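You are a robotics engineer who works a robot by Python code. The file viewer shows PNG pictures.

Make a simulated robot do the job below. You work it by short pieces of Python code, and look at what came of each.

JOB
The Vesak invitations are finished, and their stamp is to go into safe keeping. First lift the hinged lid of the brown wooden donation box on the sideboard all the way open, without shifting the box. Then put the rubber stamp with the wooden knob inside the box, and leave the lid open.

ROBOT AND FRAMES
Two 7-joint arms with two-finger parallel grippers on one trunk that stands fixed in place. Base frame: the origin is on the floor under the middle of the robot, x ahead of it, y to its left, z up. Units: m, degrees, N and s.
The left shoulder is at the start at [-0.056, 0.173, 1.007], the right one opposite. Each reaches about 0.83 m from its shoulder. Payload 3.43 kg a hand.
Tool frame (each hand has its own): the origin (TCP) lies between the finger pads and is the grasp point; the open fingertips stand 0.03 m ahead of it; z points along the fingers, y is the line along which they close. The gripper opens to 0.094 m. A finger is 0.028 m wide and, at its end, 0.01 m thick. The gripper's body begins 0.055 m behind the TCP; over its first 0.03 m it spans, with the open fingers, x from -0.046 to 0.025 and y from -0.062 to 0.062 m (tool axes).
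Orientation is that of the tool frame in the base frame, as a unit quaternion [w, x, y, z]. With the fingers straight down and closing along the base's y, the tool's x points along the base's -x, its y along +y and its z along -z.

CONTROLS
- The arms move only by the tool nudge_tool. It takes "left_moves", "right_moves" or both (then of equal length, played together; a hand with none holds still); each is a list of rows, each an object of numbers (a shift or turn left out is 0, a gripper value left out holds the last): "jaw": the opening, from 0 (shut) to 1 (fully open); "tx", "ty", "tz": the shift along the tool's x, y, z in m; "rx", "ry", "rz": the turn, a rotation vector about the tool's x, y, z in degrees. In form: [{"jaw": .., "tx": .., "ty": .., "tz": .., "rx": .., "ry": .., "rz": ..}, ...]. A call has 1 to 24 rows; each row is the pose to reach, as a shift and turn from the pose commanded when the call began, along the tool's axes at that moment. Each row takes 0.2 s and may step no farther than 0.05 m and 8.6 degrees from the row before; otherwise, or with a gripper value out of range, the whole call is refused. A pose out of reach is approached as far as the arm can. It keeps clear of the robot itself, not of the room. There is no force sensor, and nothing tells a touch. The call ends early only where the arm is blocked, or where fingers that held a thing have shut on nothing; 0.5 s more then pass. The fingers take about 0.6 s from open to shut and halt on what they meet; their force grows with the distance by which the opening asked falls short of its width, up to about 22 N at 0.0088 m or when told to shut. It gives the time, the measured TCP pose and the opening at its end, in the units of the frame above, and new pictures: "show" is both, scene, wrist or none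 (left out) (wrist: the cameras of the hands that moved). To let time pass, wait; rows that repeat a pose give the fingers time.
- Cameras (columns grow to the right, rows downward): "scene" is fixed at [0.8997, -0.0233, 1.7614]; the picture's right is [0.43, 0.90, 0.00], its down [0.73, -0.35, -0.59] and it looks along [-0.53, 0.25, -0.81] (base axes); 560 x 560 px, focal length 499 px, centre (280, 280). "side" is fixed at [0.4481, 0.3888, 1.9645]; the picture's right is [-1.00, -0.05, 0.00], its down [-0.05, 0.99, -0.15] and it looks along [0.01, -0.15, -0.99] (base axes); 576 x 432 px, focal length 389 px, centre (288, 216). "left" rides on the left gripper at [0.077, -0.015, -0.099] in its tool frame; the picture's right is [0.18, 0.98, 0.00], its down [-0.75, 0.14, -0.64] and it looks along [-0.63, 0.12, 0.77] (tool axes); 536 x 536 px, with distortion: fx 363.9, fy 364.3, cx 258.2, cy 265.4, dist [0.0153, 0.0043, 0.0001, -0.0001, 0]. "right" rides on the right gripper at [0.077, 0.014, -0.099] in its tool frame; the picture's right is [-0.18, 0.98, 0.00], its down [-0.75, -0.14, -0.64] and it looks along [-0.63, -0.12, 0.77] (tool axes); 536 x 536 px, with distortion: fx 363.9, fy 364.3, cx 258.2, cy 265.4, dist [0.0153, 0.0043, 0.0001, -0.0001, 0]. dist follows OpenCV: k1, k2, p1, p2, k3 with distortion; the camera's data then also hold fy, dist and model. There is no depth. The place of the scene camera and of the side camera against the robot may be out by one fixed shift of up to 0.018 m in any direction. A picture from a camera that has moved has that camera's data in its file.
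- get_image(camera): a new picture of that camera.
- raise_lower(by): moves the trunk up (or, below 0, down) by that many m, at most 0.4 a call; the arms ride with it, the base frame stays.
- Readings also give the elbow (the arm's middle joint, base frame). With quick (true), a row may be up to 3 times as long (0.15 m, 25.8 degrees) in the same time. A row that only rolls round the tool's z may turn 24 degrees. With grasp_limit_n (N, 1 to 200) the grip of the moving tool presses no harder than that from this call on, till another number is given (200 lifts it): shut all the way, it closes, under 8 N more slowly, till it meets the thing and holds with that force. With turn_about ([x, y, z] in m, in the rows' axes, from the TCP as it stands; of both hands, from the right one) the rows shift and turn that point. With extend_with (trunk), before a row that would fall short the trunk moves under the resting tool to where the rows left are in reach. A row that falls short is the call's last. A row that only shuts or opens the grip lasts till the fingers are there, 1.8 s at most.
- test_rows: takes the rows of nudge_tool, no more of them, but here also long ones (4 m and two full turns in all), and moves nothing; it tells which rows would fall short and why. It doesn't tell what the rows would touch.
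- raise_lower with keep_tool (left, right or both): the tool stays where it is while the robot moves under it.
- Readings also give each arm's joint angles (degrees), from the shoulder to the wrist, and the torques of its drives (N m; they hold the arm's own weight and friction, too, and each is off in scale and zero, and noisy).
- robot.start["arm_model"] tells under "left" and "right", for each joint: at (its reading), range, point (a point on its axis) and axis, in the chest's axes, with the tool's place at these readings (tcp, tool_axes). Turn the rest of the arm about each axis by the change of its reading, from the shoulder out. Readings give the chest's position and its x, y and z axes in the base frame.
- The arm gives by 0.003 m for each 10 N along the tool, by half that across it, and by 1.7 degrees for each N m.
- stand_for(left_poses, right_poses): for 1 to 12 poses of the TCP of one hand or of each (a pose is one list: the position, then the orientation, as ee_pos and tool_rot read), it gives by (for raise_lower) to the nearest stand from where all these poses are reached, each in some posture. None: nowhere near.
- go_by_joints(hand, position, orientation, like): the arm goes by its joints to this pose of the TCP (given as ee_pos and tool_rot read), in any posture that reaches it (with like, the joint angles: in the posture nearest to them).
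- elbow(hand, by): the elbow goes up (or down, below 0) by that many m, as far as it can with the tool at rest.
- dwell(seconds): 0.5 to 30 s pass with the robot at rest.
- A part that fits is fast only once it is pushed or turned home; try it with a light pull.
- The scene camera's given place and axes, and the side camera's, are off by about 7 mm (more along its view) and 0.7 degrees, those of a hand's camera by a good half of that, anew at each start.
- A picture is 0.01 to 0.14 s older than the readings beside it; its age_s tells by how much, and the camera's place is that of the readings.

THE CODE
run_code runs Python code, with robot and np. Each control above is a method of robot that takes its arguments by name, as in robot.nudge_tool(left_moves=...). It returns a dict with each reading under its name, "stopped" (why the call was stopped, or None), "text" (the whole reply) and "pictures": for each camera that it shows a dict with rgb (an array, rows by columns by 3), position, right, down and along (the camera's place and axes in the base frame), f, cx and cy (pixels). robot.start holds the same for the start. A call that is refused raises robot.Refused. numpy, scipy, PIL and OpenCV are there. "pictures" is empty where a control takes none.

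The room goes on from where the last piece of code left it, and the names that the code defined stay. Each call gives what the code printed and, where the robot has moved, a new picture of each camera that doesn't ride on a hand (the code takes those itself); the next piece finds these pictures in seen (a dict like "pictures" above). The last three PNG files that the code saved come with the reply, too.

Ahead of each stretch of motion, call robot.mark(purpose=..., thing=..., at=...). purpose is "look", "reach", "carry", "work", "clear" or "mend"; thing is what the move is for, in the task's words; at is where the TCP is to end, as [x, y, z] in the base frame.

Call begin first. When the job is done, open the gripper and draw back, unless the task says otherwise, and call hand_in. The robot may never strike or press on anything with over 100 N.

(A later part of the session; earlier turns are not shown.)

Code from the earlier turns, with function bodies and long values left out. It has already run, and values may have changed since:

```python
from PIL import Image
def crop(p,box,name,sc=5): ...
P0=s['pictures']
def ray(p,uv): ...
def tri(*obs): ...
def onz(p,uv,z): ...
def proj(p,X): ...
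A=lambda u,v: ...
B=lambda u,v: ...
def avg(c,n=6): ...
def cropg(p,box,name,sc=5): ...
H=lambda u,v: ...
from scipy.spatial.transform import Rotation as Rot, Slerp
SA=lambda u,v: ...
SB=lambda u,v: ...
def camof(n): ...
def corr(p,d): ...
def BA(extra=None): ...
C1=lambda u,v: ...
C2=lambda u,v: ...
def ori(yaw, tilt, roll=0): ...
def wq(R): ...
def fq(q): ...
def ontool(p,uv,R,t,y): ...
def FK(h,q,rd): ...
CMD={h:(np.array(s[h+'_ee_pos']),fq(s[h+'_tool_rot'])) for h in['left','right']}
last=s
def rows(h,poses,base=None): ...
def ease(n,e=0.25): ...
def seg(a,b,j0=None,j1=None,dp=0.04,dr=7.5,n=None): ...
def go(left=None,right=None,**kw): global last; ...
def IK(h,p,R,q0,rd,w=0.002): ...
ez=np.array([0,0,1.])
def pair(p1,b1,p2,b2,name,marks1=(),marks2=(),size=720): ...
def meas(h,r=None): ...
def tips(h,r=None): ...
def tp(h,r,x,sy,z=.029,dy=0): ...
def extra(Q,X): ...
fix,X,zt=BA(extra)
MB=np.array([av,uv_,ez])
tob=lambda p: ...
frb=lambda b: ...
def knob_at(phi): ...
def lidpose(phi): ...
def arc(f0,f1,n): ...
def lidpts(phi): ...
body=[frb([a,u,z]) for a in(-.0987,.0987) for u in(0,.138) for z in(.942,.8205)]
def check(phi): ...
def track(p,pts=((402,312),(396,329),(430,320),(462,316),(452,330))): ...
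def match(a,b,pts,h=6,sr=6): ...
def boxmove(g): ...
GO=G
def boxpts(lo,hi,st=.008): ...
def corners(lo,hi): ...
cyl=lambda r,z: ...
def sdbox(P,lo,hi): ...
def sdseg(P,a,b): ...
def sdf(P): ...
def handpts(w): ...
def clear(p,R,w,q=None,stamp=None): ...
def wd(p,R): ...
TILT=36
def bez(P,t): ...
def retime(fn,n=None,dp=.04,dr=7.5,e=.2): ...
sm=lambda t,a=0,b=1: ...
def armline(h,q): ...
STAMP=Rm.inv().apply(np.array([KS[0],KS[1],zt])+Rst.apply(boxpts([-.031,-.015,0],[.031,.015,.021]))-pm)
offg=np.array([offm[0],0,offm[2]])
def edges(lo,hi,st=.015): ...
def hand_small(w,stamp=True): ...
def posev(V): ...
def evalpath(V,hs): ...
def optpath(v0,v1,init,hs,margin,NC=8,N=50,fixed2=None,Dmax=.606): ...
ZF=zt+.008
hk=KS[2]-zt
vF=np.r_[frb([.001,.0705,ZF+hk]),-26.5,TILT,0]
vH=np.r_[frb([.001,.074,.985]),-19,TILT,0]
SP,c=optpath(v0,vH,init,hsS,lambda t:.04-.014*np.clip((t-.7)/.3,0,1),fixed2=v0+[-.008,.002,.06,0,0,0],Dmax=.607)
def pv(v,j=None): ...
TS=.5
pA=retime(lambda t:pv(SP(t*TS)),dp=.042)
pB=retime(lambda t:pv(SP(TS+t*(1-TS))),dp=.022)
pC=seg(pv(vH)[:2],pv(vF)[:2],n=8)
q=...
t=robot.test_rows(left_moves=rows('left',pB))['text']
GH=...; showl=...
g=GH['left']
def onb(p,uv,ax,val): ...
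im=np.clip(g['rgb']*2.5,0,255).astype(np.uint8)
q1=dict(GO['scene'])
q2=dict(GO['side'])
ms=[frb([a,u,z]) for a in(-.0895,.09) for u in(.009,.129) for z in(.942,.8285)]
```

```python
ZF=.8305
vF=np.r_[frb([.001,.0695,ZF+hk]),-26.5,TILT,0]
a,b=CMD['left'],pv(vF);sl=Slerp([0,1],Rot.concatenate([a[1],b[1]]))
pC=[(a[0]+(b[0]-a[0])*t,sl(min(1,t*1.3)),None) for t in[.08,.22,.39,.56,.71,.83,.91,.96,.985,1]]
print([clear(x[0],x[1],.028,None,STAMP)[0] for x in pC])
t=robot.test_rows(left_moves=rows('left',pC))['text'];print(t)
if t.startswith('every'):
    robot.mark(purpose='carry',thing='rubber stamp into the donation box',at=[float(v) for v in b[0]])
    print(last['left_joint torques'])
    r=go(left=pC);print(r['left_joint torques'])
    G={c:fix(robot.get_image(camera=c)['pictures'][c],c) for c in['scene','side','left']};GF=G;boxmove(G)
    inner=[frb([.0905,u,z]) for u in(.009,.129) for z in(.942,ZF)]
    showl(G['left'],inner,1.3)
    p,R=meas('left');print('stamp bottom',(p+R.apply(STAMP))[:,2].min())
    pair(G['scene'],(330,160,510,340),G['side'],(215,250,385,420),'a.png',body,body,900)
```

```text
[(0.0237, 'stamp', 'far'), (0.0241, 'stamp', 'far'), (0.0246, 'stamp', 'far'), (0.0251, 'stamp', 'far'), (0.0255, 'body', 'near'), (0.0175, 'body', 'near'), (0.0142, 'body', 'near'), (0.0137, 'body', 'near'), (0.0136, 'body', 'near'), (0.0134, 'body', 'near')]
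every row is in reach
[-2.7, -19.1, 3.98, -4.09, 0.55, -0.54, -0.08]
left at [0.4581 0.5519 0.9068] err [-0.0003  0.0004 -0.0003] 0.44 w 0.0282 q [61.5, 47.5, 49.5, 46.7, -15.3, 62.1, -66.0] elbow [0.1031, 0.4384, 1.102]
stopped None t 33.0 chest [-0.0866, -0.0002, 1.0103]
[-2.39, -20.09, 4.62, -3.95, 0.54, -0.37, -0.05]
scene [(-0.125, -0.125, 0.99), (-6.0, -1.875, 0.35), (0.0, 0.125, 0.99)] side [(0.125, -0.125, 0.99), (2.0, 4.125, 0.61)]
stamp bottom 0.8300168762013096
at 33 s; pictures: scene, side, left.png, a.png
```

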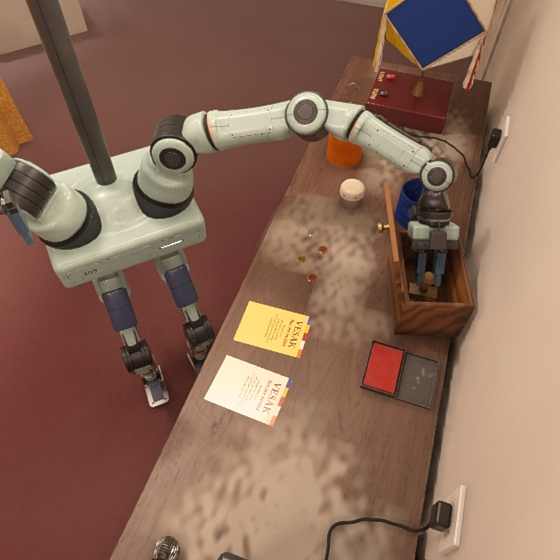

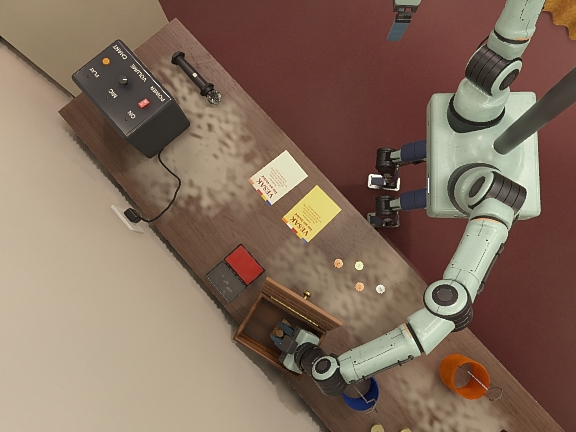

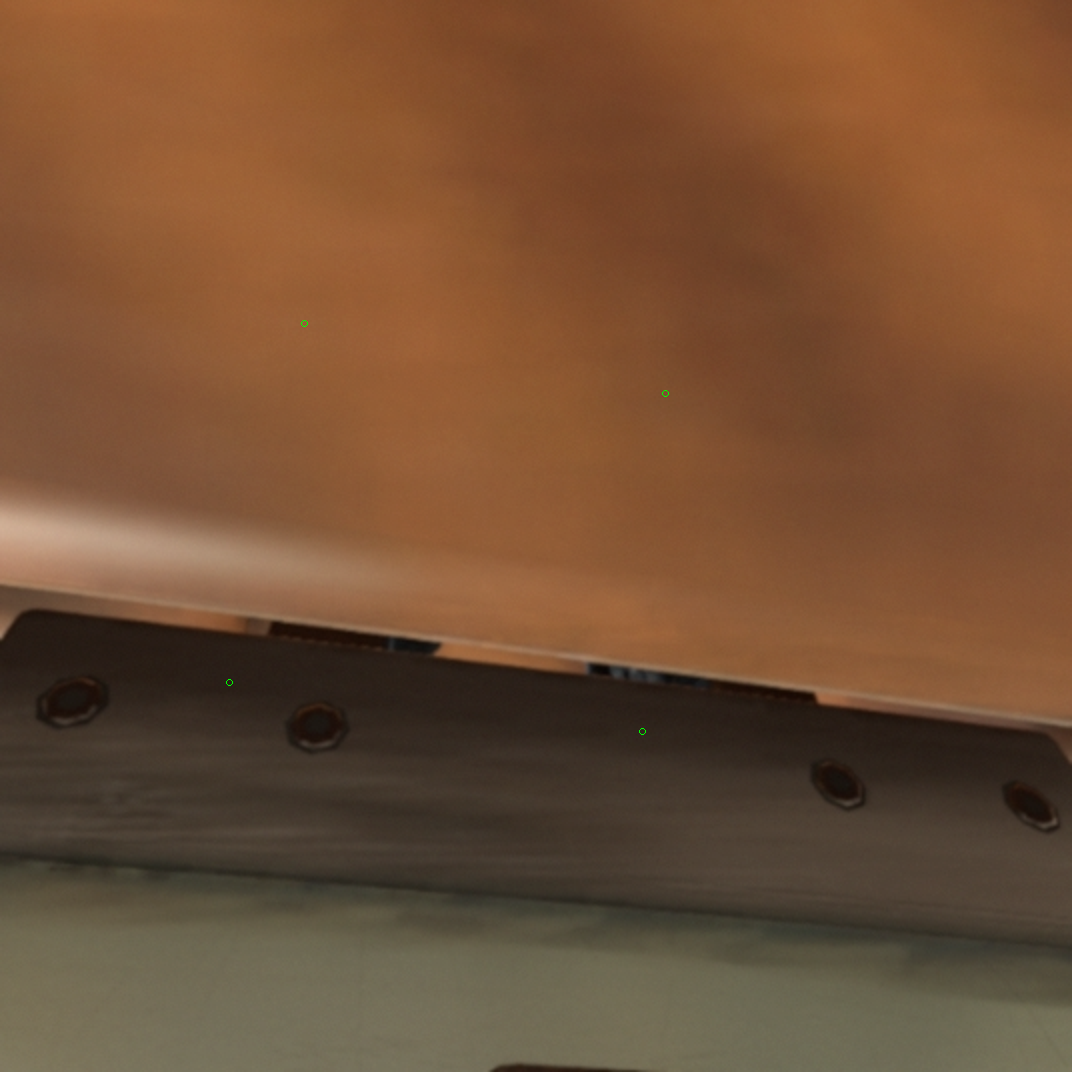

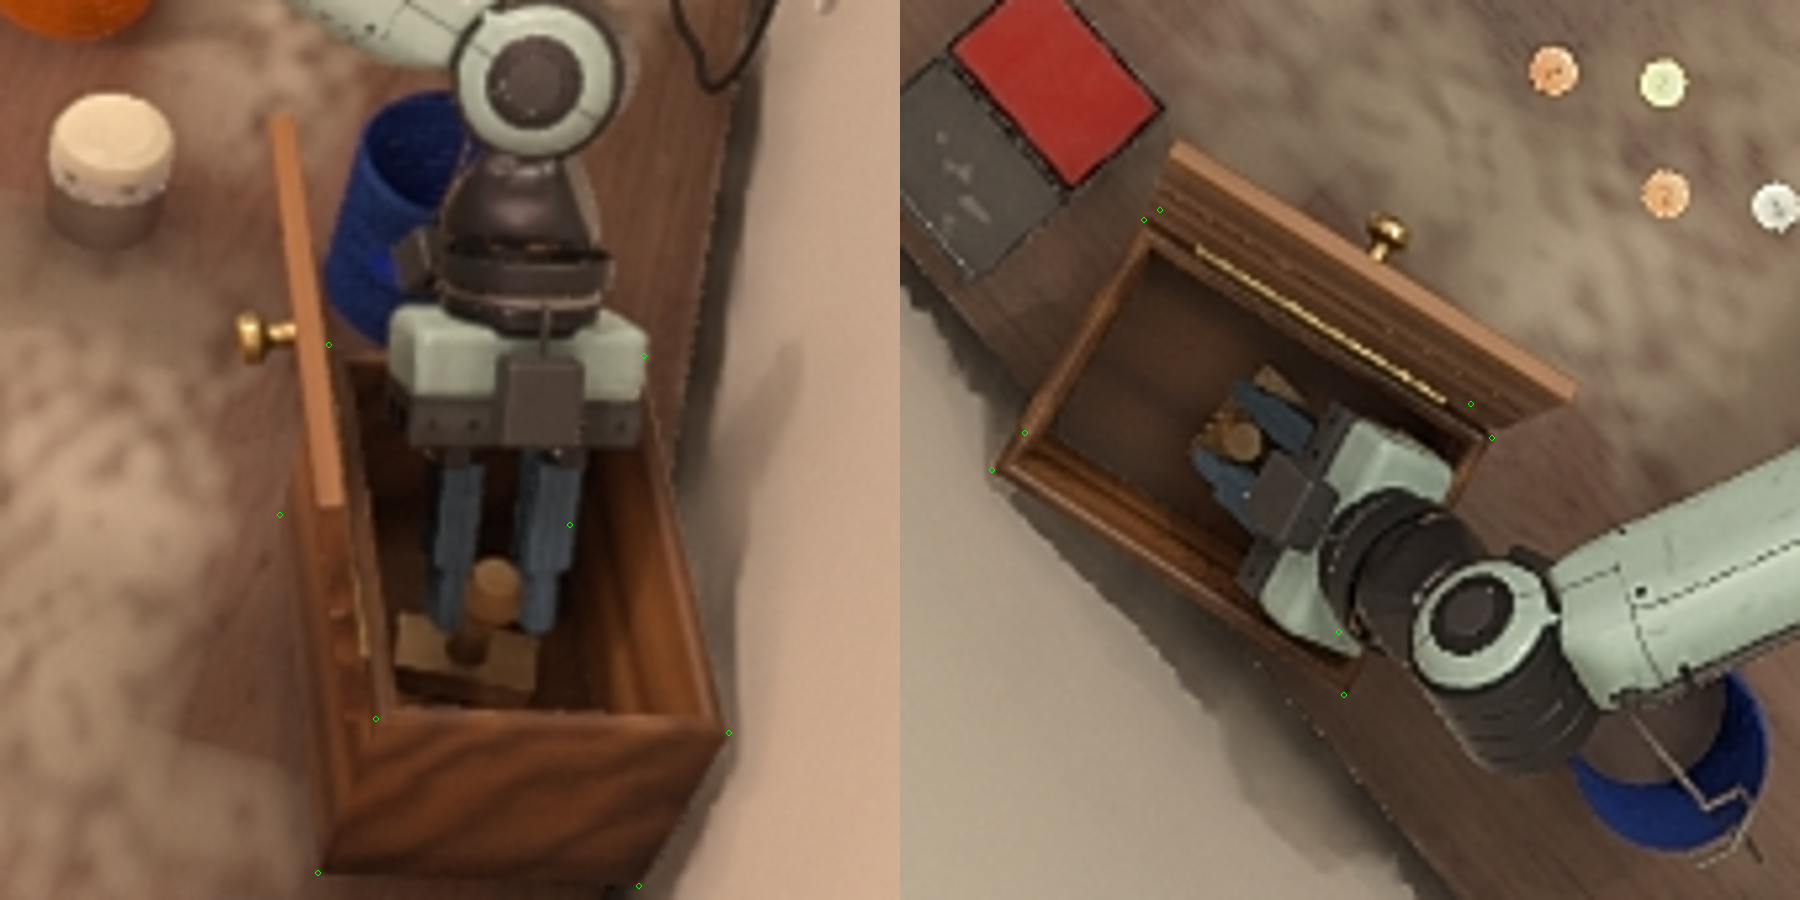

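```python
p,R=CMD['left'];p2=p-ez*.0015
r=go(left=[(p2,R,None)]);print(r['left_joint torques'])
vE=np.r_[[.42,.36,1.19],5,36,0]
robot.mark(purpose='clear',thing='rubber stamp in the donation box',at=[float(v) for v in pv(vE)[0]])
r=go(left=[(p2,R,.5)]);print(r['left_joint torques'])
G={c:fix(robot.get_image(camera=c)['pictures'][c],c) for c in['scene','side']};boxmove(G)
pair(G['scene'],(330,160,510,340),G['side'],(215,250,385,420),'a.png',body,body,900)
hsE=hand_small(.047,False)
vS=np.r_[CMD['left'][0]+R.apply(offg),-26.5,TILT,0]
vM=np.r_[frb([.001,.071,.96]),-24,TILT,0]
init=[list(frb([.0,.07,1.04]))+[-10,38,0],list(frb([.01,.06,1.09]))+[5,42,0],list(frb([.02,.03,1.15]))+[10,45,0],list(frb([.04,-.05,1.18]))+[8,40,0]]
SE,c=optpath(vM,vE,init,hsE,lambda t:.022+.025*np.clip(t/.35,0,1),NC=7,fixed2=vM+[0,.001,.03,2,0,0],Dmax=.607);print(c)
def fe(t):
    if t<.2:
        k=t/.2;v=vS+(vM-vS)*k;v[3]=vS[3]+(vM[3]-vS[3])*k*k;return pv(v)
    return pv(SE((t-.2)/.8))
pE=retime(fe,dp=.026);print(len(pE),robot.test_rows(left_moves=rows('left',pE[:24]))['text'])
q=last['left_joint angles']
for a in pE:
    q,e=IK('left',a[0],a[1],q,last);print(tob(a[0]),q.round(),round(wd(a[0],a[1]),3),clear(a[0],a[1],.045,q)[0])
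```

```text
left at [0.4581 0.5519 0.9066] err [-0.0003  0.0004  0.001 ] 0.36 w 0.0282 q [61.6, 47.6, 49.5, 46.7, -15.3, 62.0, -66.0] elbow [0.1032, 0.4401, 1.1022]
stopped None t 33.4 chest [-0.0867, -0.0003, 1.0103]
[-2.06, -18.24, 3.83, -3.22, 0.45, -0.32, -0.12]
left at [0.4576 0.5518 0.9044] err [-0.0008  0.0003 -0.0012] 0.36 w 0.0469 q [61.7, 47.7, 49.6, 47.0, -15.2, 61.7, -66.1] elbow [0.105, 0.4407, 1.0977]
stopped None t 33.9 chest [-0.0866, -0.0002, 1.0102]
[-2.5, -20.05, 4.17, -3.89, 0.47, -0.33, -0.05]
scene [(-0.125, -0.125, 0.99), (-6.0, -1.125, 0.36), (0.0, 0.125, 0.99)] side [(0.125, -0.125, 0.98), (1.875, 4.125, 0.61)]
0.0022286731048476523
19 every row is in reach
[-0.0102  0.0693  0.9128] [ 61.  47.  50.  46. -15.  63. -66.] 0.598 (0.0137, 'body', 'near')
[-0.0102  0.0696  0.9267] [ 61.  46.  50.  45. -15.  64. -65.] 0.6 (0.02, 'body', 'near')
[-0.0102  0.0699  0.9472] [ 60.  45.  50.  44. -15.  66. -64.] 0.602 (0.0203, 'fing', 'far')
[-0.0102  0.0702  0.9726] [ 59.  43.  50.  42. -15.  68. -62.] 0.604 (0.0207, 'fing', 'far')
[-0.01    0.0684  0.998 ] [ 59.  41.  49.  41. -15.  69. -59.] 0.605 (0.0326, 'fing', 'far')
[-0.0089  0.0639  1.023 ] [ 59.  38.  49.  42. -14.  70. -56.] 0.604 (0.0416, 'body', 'lid')
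[-0.0072  0.0581  1.0477] [ 59.  35.  49.  43. -14.  70. -52.] 0.603 (0.0407, 'body', 'lid')
[-0.0048  0.0527  1.0724] [ 58.  33.  49.  43. -14.  71. -49.] 0.603 (0.0422, 'body', 'lid')
[-0.0019  0.0481  1.0973] [ 56.  31.  48.  41. -15.  72. -45.] 0.605 (0.0475, 'fing', 'lid')
[0.002  0.0418 1.1216] [ 54.  29.  47.  40. -16.  73. -40.] 0.607 (0.0485, 'fing', 'lid')
[0.0068 0.0291 1.1429] [ 53.  25.  47.  42. -16.  72. -36.] 0.604 (0.0477, 'fing', 'lid')
[0.0117 0.0095 1.1581] [ 55.  20.  47.  48. -15.  70. -31.] 0.595 (0.0498, 'fing', 'lid')
[ 0.0164 -0.013   1.169 ] [ 56.  15.  47.  55. -13.  67. -27.] 0.583 (0.0578, 'fing', 'lid')
[ 0.0209 -0.0365  1.1776] [ 57.  10.  47.  61. -11.  64. -24.] 0.57 (0.068, 'fing', 'lid')
[ 0.0255 -0.0603  1.1853] [ 58.   6.  46.  66. -10.  62. -20.] 0.558 (0.0741, 'fing', 'lid')
[ 0.0299 -0.0844  1.1924] [ 58.   1.  46.  71.  -9.  61. -17.] 0.547 (0.0818, 'fing', 'lid')
[ 0.0336 -0.1038  1.1978] [ 58.  -2.  47.  74.  -8.  60. -14.] 0.538 (0.0913, 'fing', 'lid')
[ 0.036  -0.117   1.2014] [ 58.  -4.  47.  76.  -8.  59. -12.] 0.533 (0.0988, 'fing', 'lid')
[ 0.0372 -0.1238  1.2032] [ 57.  -5.  47.  77.  -8.  59. -11.] 0.531 (0.1031, 'fing', 'lid')
at 34 s; pictures: scene, side, a.png
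```

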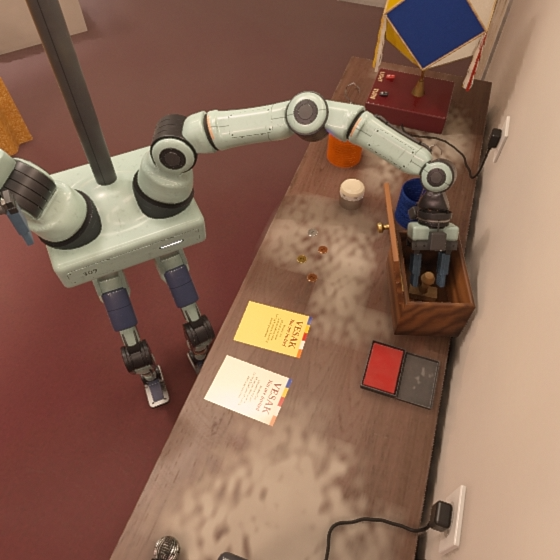

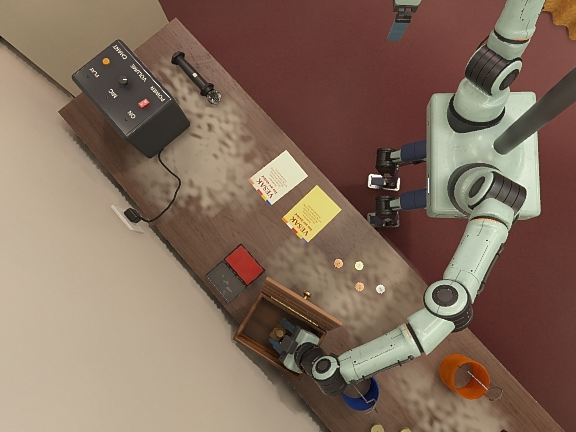

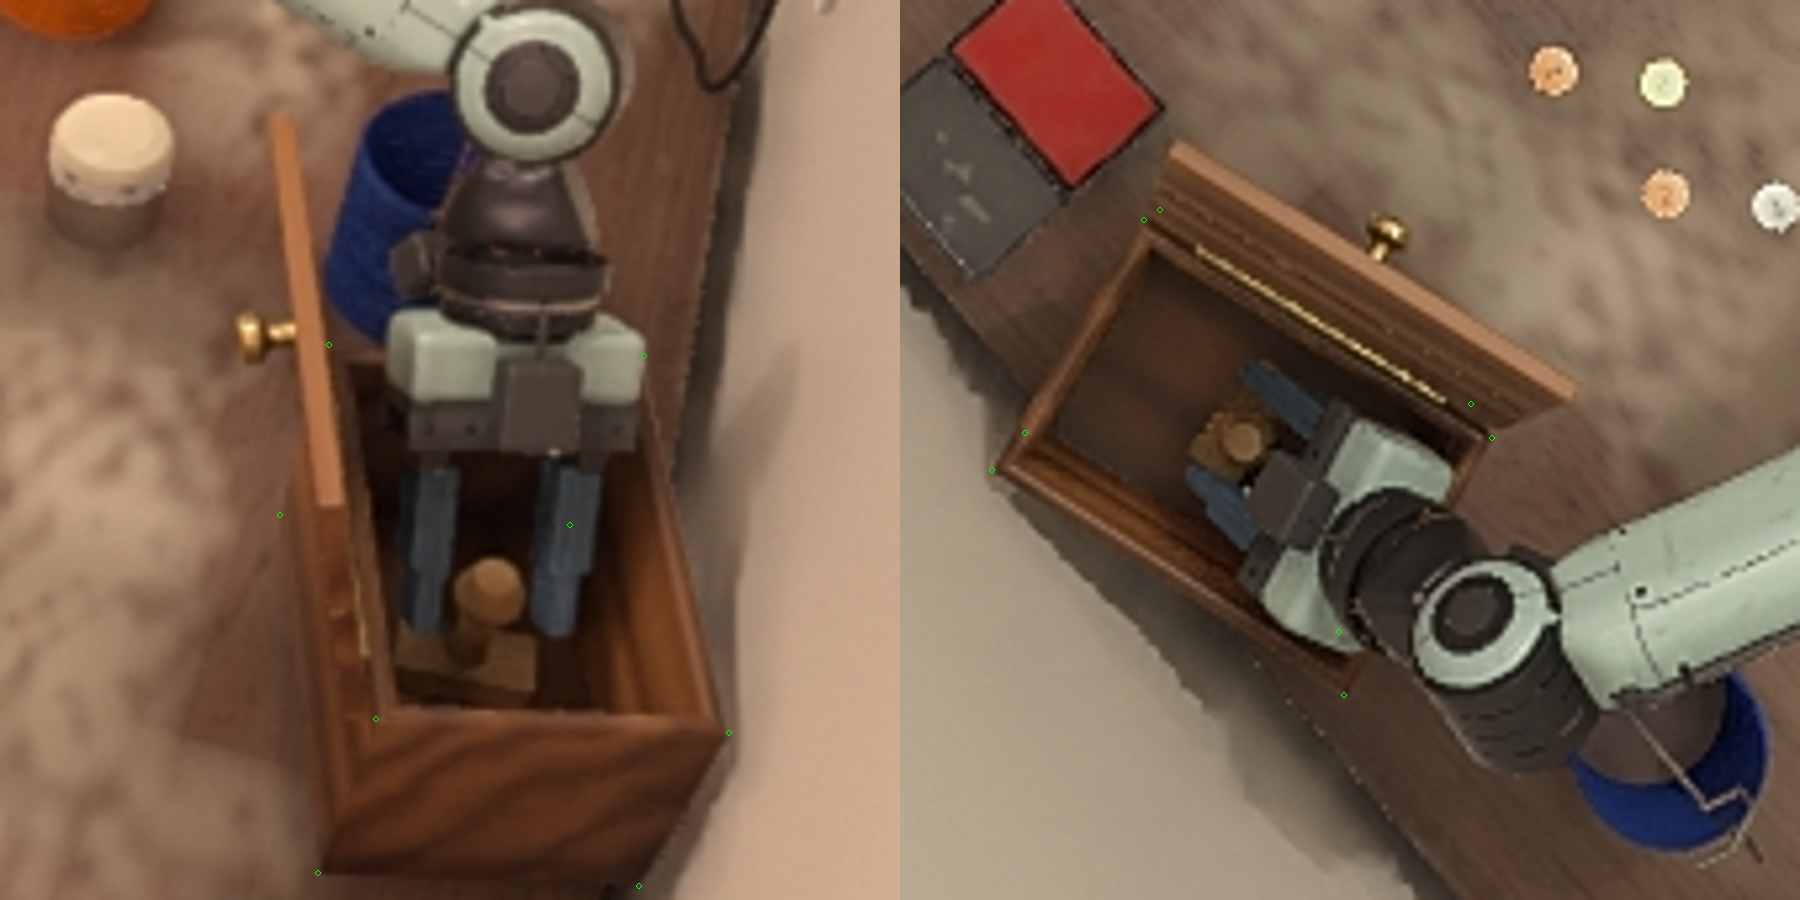

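```python
pE2=[(a[0],a[1],(.5+.5*(i-13)/5) if i>13 else None) for i,a in enumerate(pE)]
r=go(left=pE2)
G={c:fix(robot.get_image(camera=c)['pictures'][c],c) for c in['scene','side']};boxmove(G)
print('box vs start',track(G['scene']))
print('lid vs release',match(GO['scene'],G['scene'],[(396,261),(388,186)]),match(GO['side'],G['side'],[(268,279),(341,324)]))
print('lanterns, jar, pad vs start',match(P0['side'],G['side'],[(345,372),(368,402),(402,342),(245,264),(445,365),(212,97)]))
pair(G['scene'],(330,160,510,340),G['side'],(215,250,385,420),'a.png',body,body,900)
```

```text
left at [0.4083 0.3598 1.2049] err [-0.0005  0.0008  0.0017] 0.52 w 0.0942 q [57.5, -5.0, 47.1, 76.4, -8.1, 59.6, -11.2] elbow [0.0066, 0.2672, 1.3104]
stopped None t 38.2 chest [-0.0867, -0.0001, 1.0101]
scene [(-0.25, 0.125, 0.97), (-0.5, -0.25, 0.98), (-0.125, 0.25, 0.99)] side [(0.25, 0.0, 0.95), (0.375, -0.375, 0.97)]
box vs start [(0.25, 0.125, 0.81), (0.0, -0.125, 0.99), (0.125, -0.125, 0.98), (0.0, -0.125, 0.97), (-0.125, 0.0, 0.98)]
lid vs release [(0.0, 0.0, 0.99), (5.0, -6.0, 0.2)] [(-0.125, 0.0, 0.94), (2.625, -0.625, 0.58)]
lanterns, jar, pad vs start [(0.0, 0.0, 0.99), (0.0, 0.0, 0.97), (6.0, 6.0, 0.37), (-0.125, 0.25, 0.78), (0.0, -0.125, 0.93), (0.0, 0.0, 0.98)]
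at 38 s; pictures: scene, side, a.png
```

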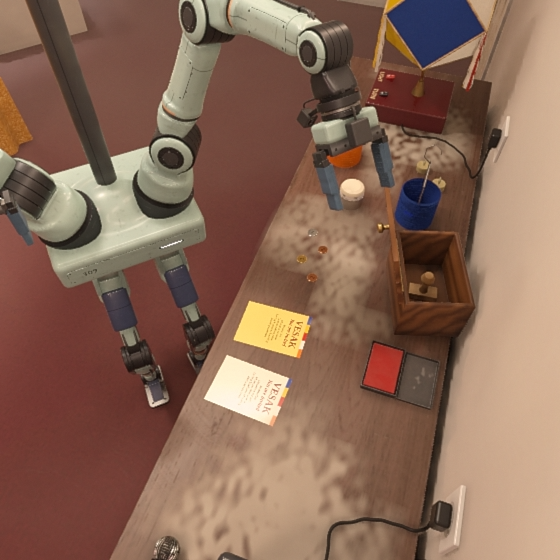

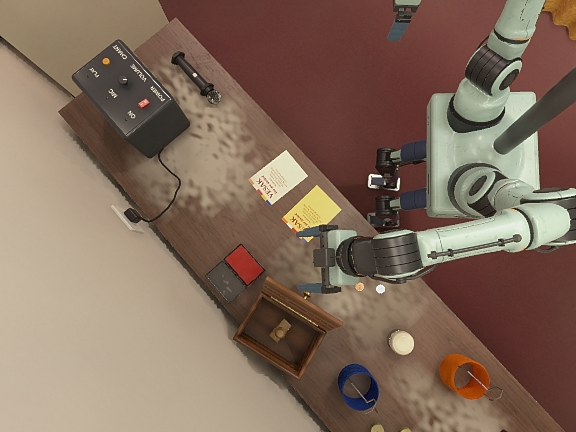

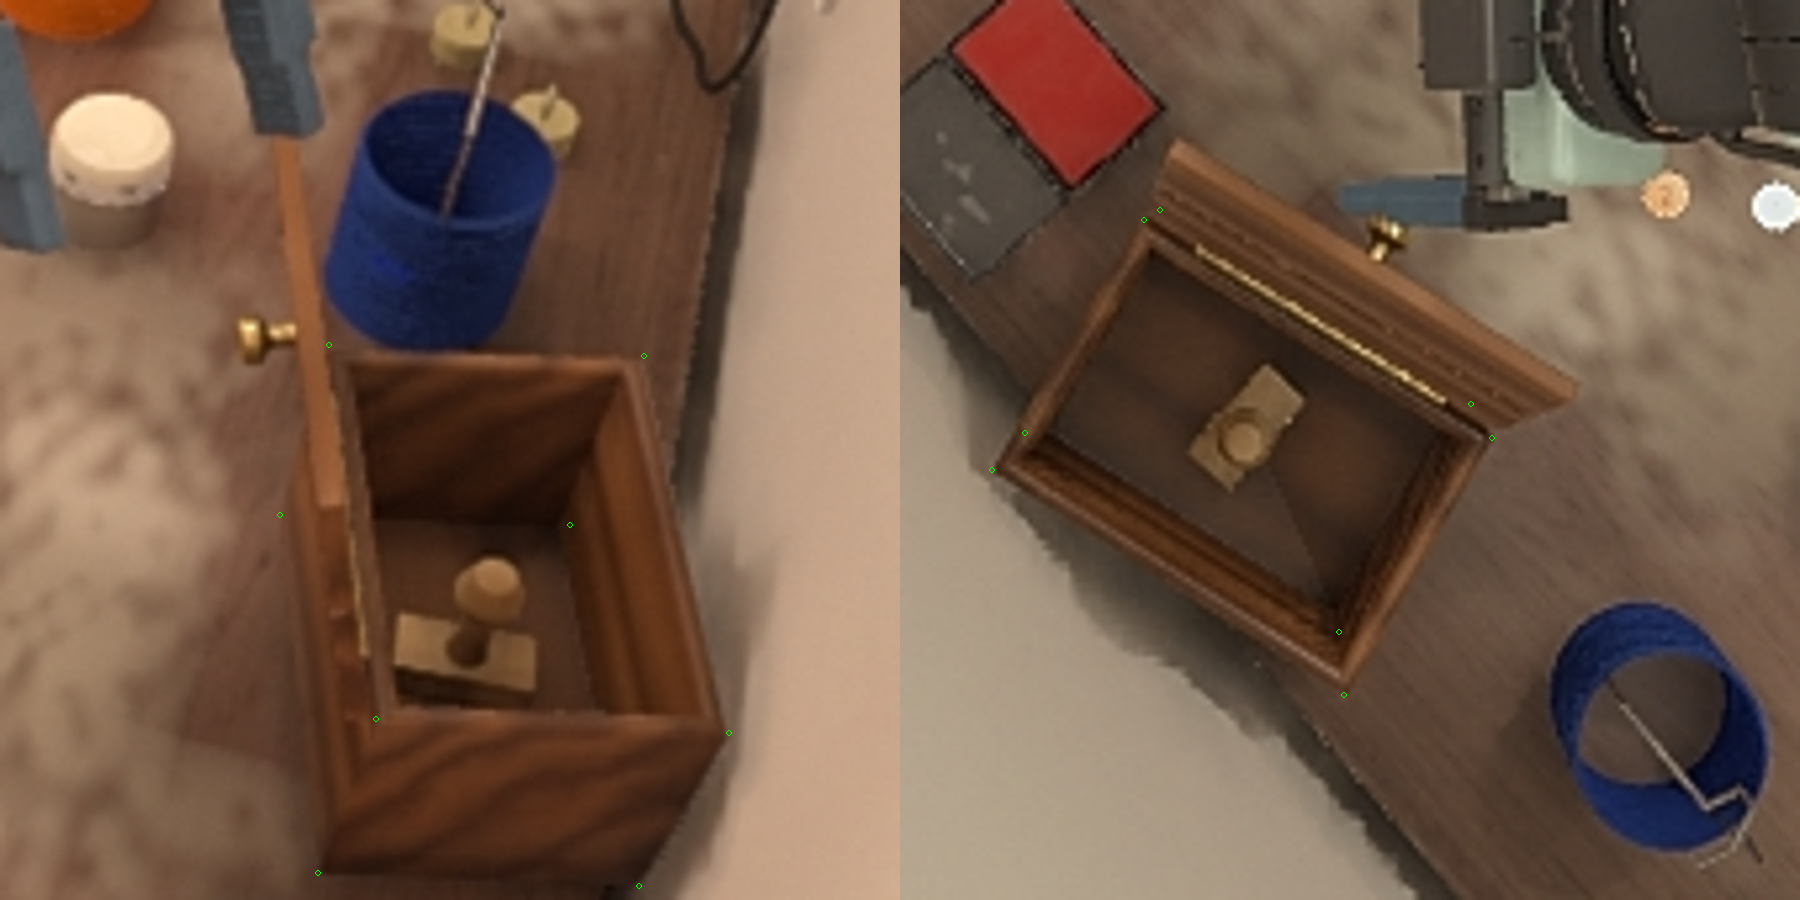

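Request:
hand_in()

```text
Handed in.
```

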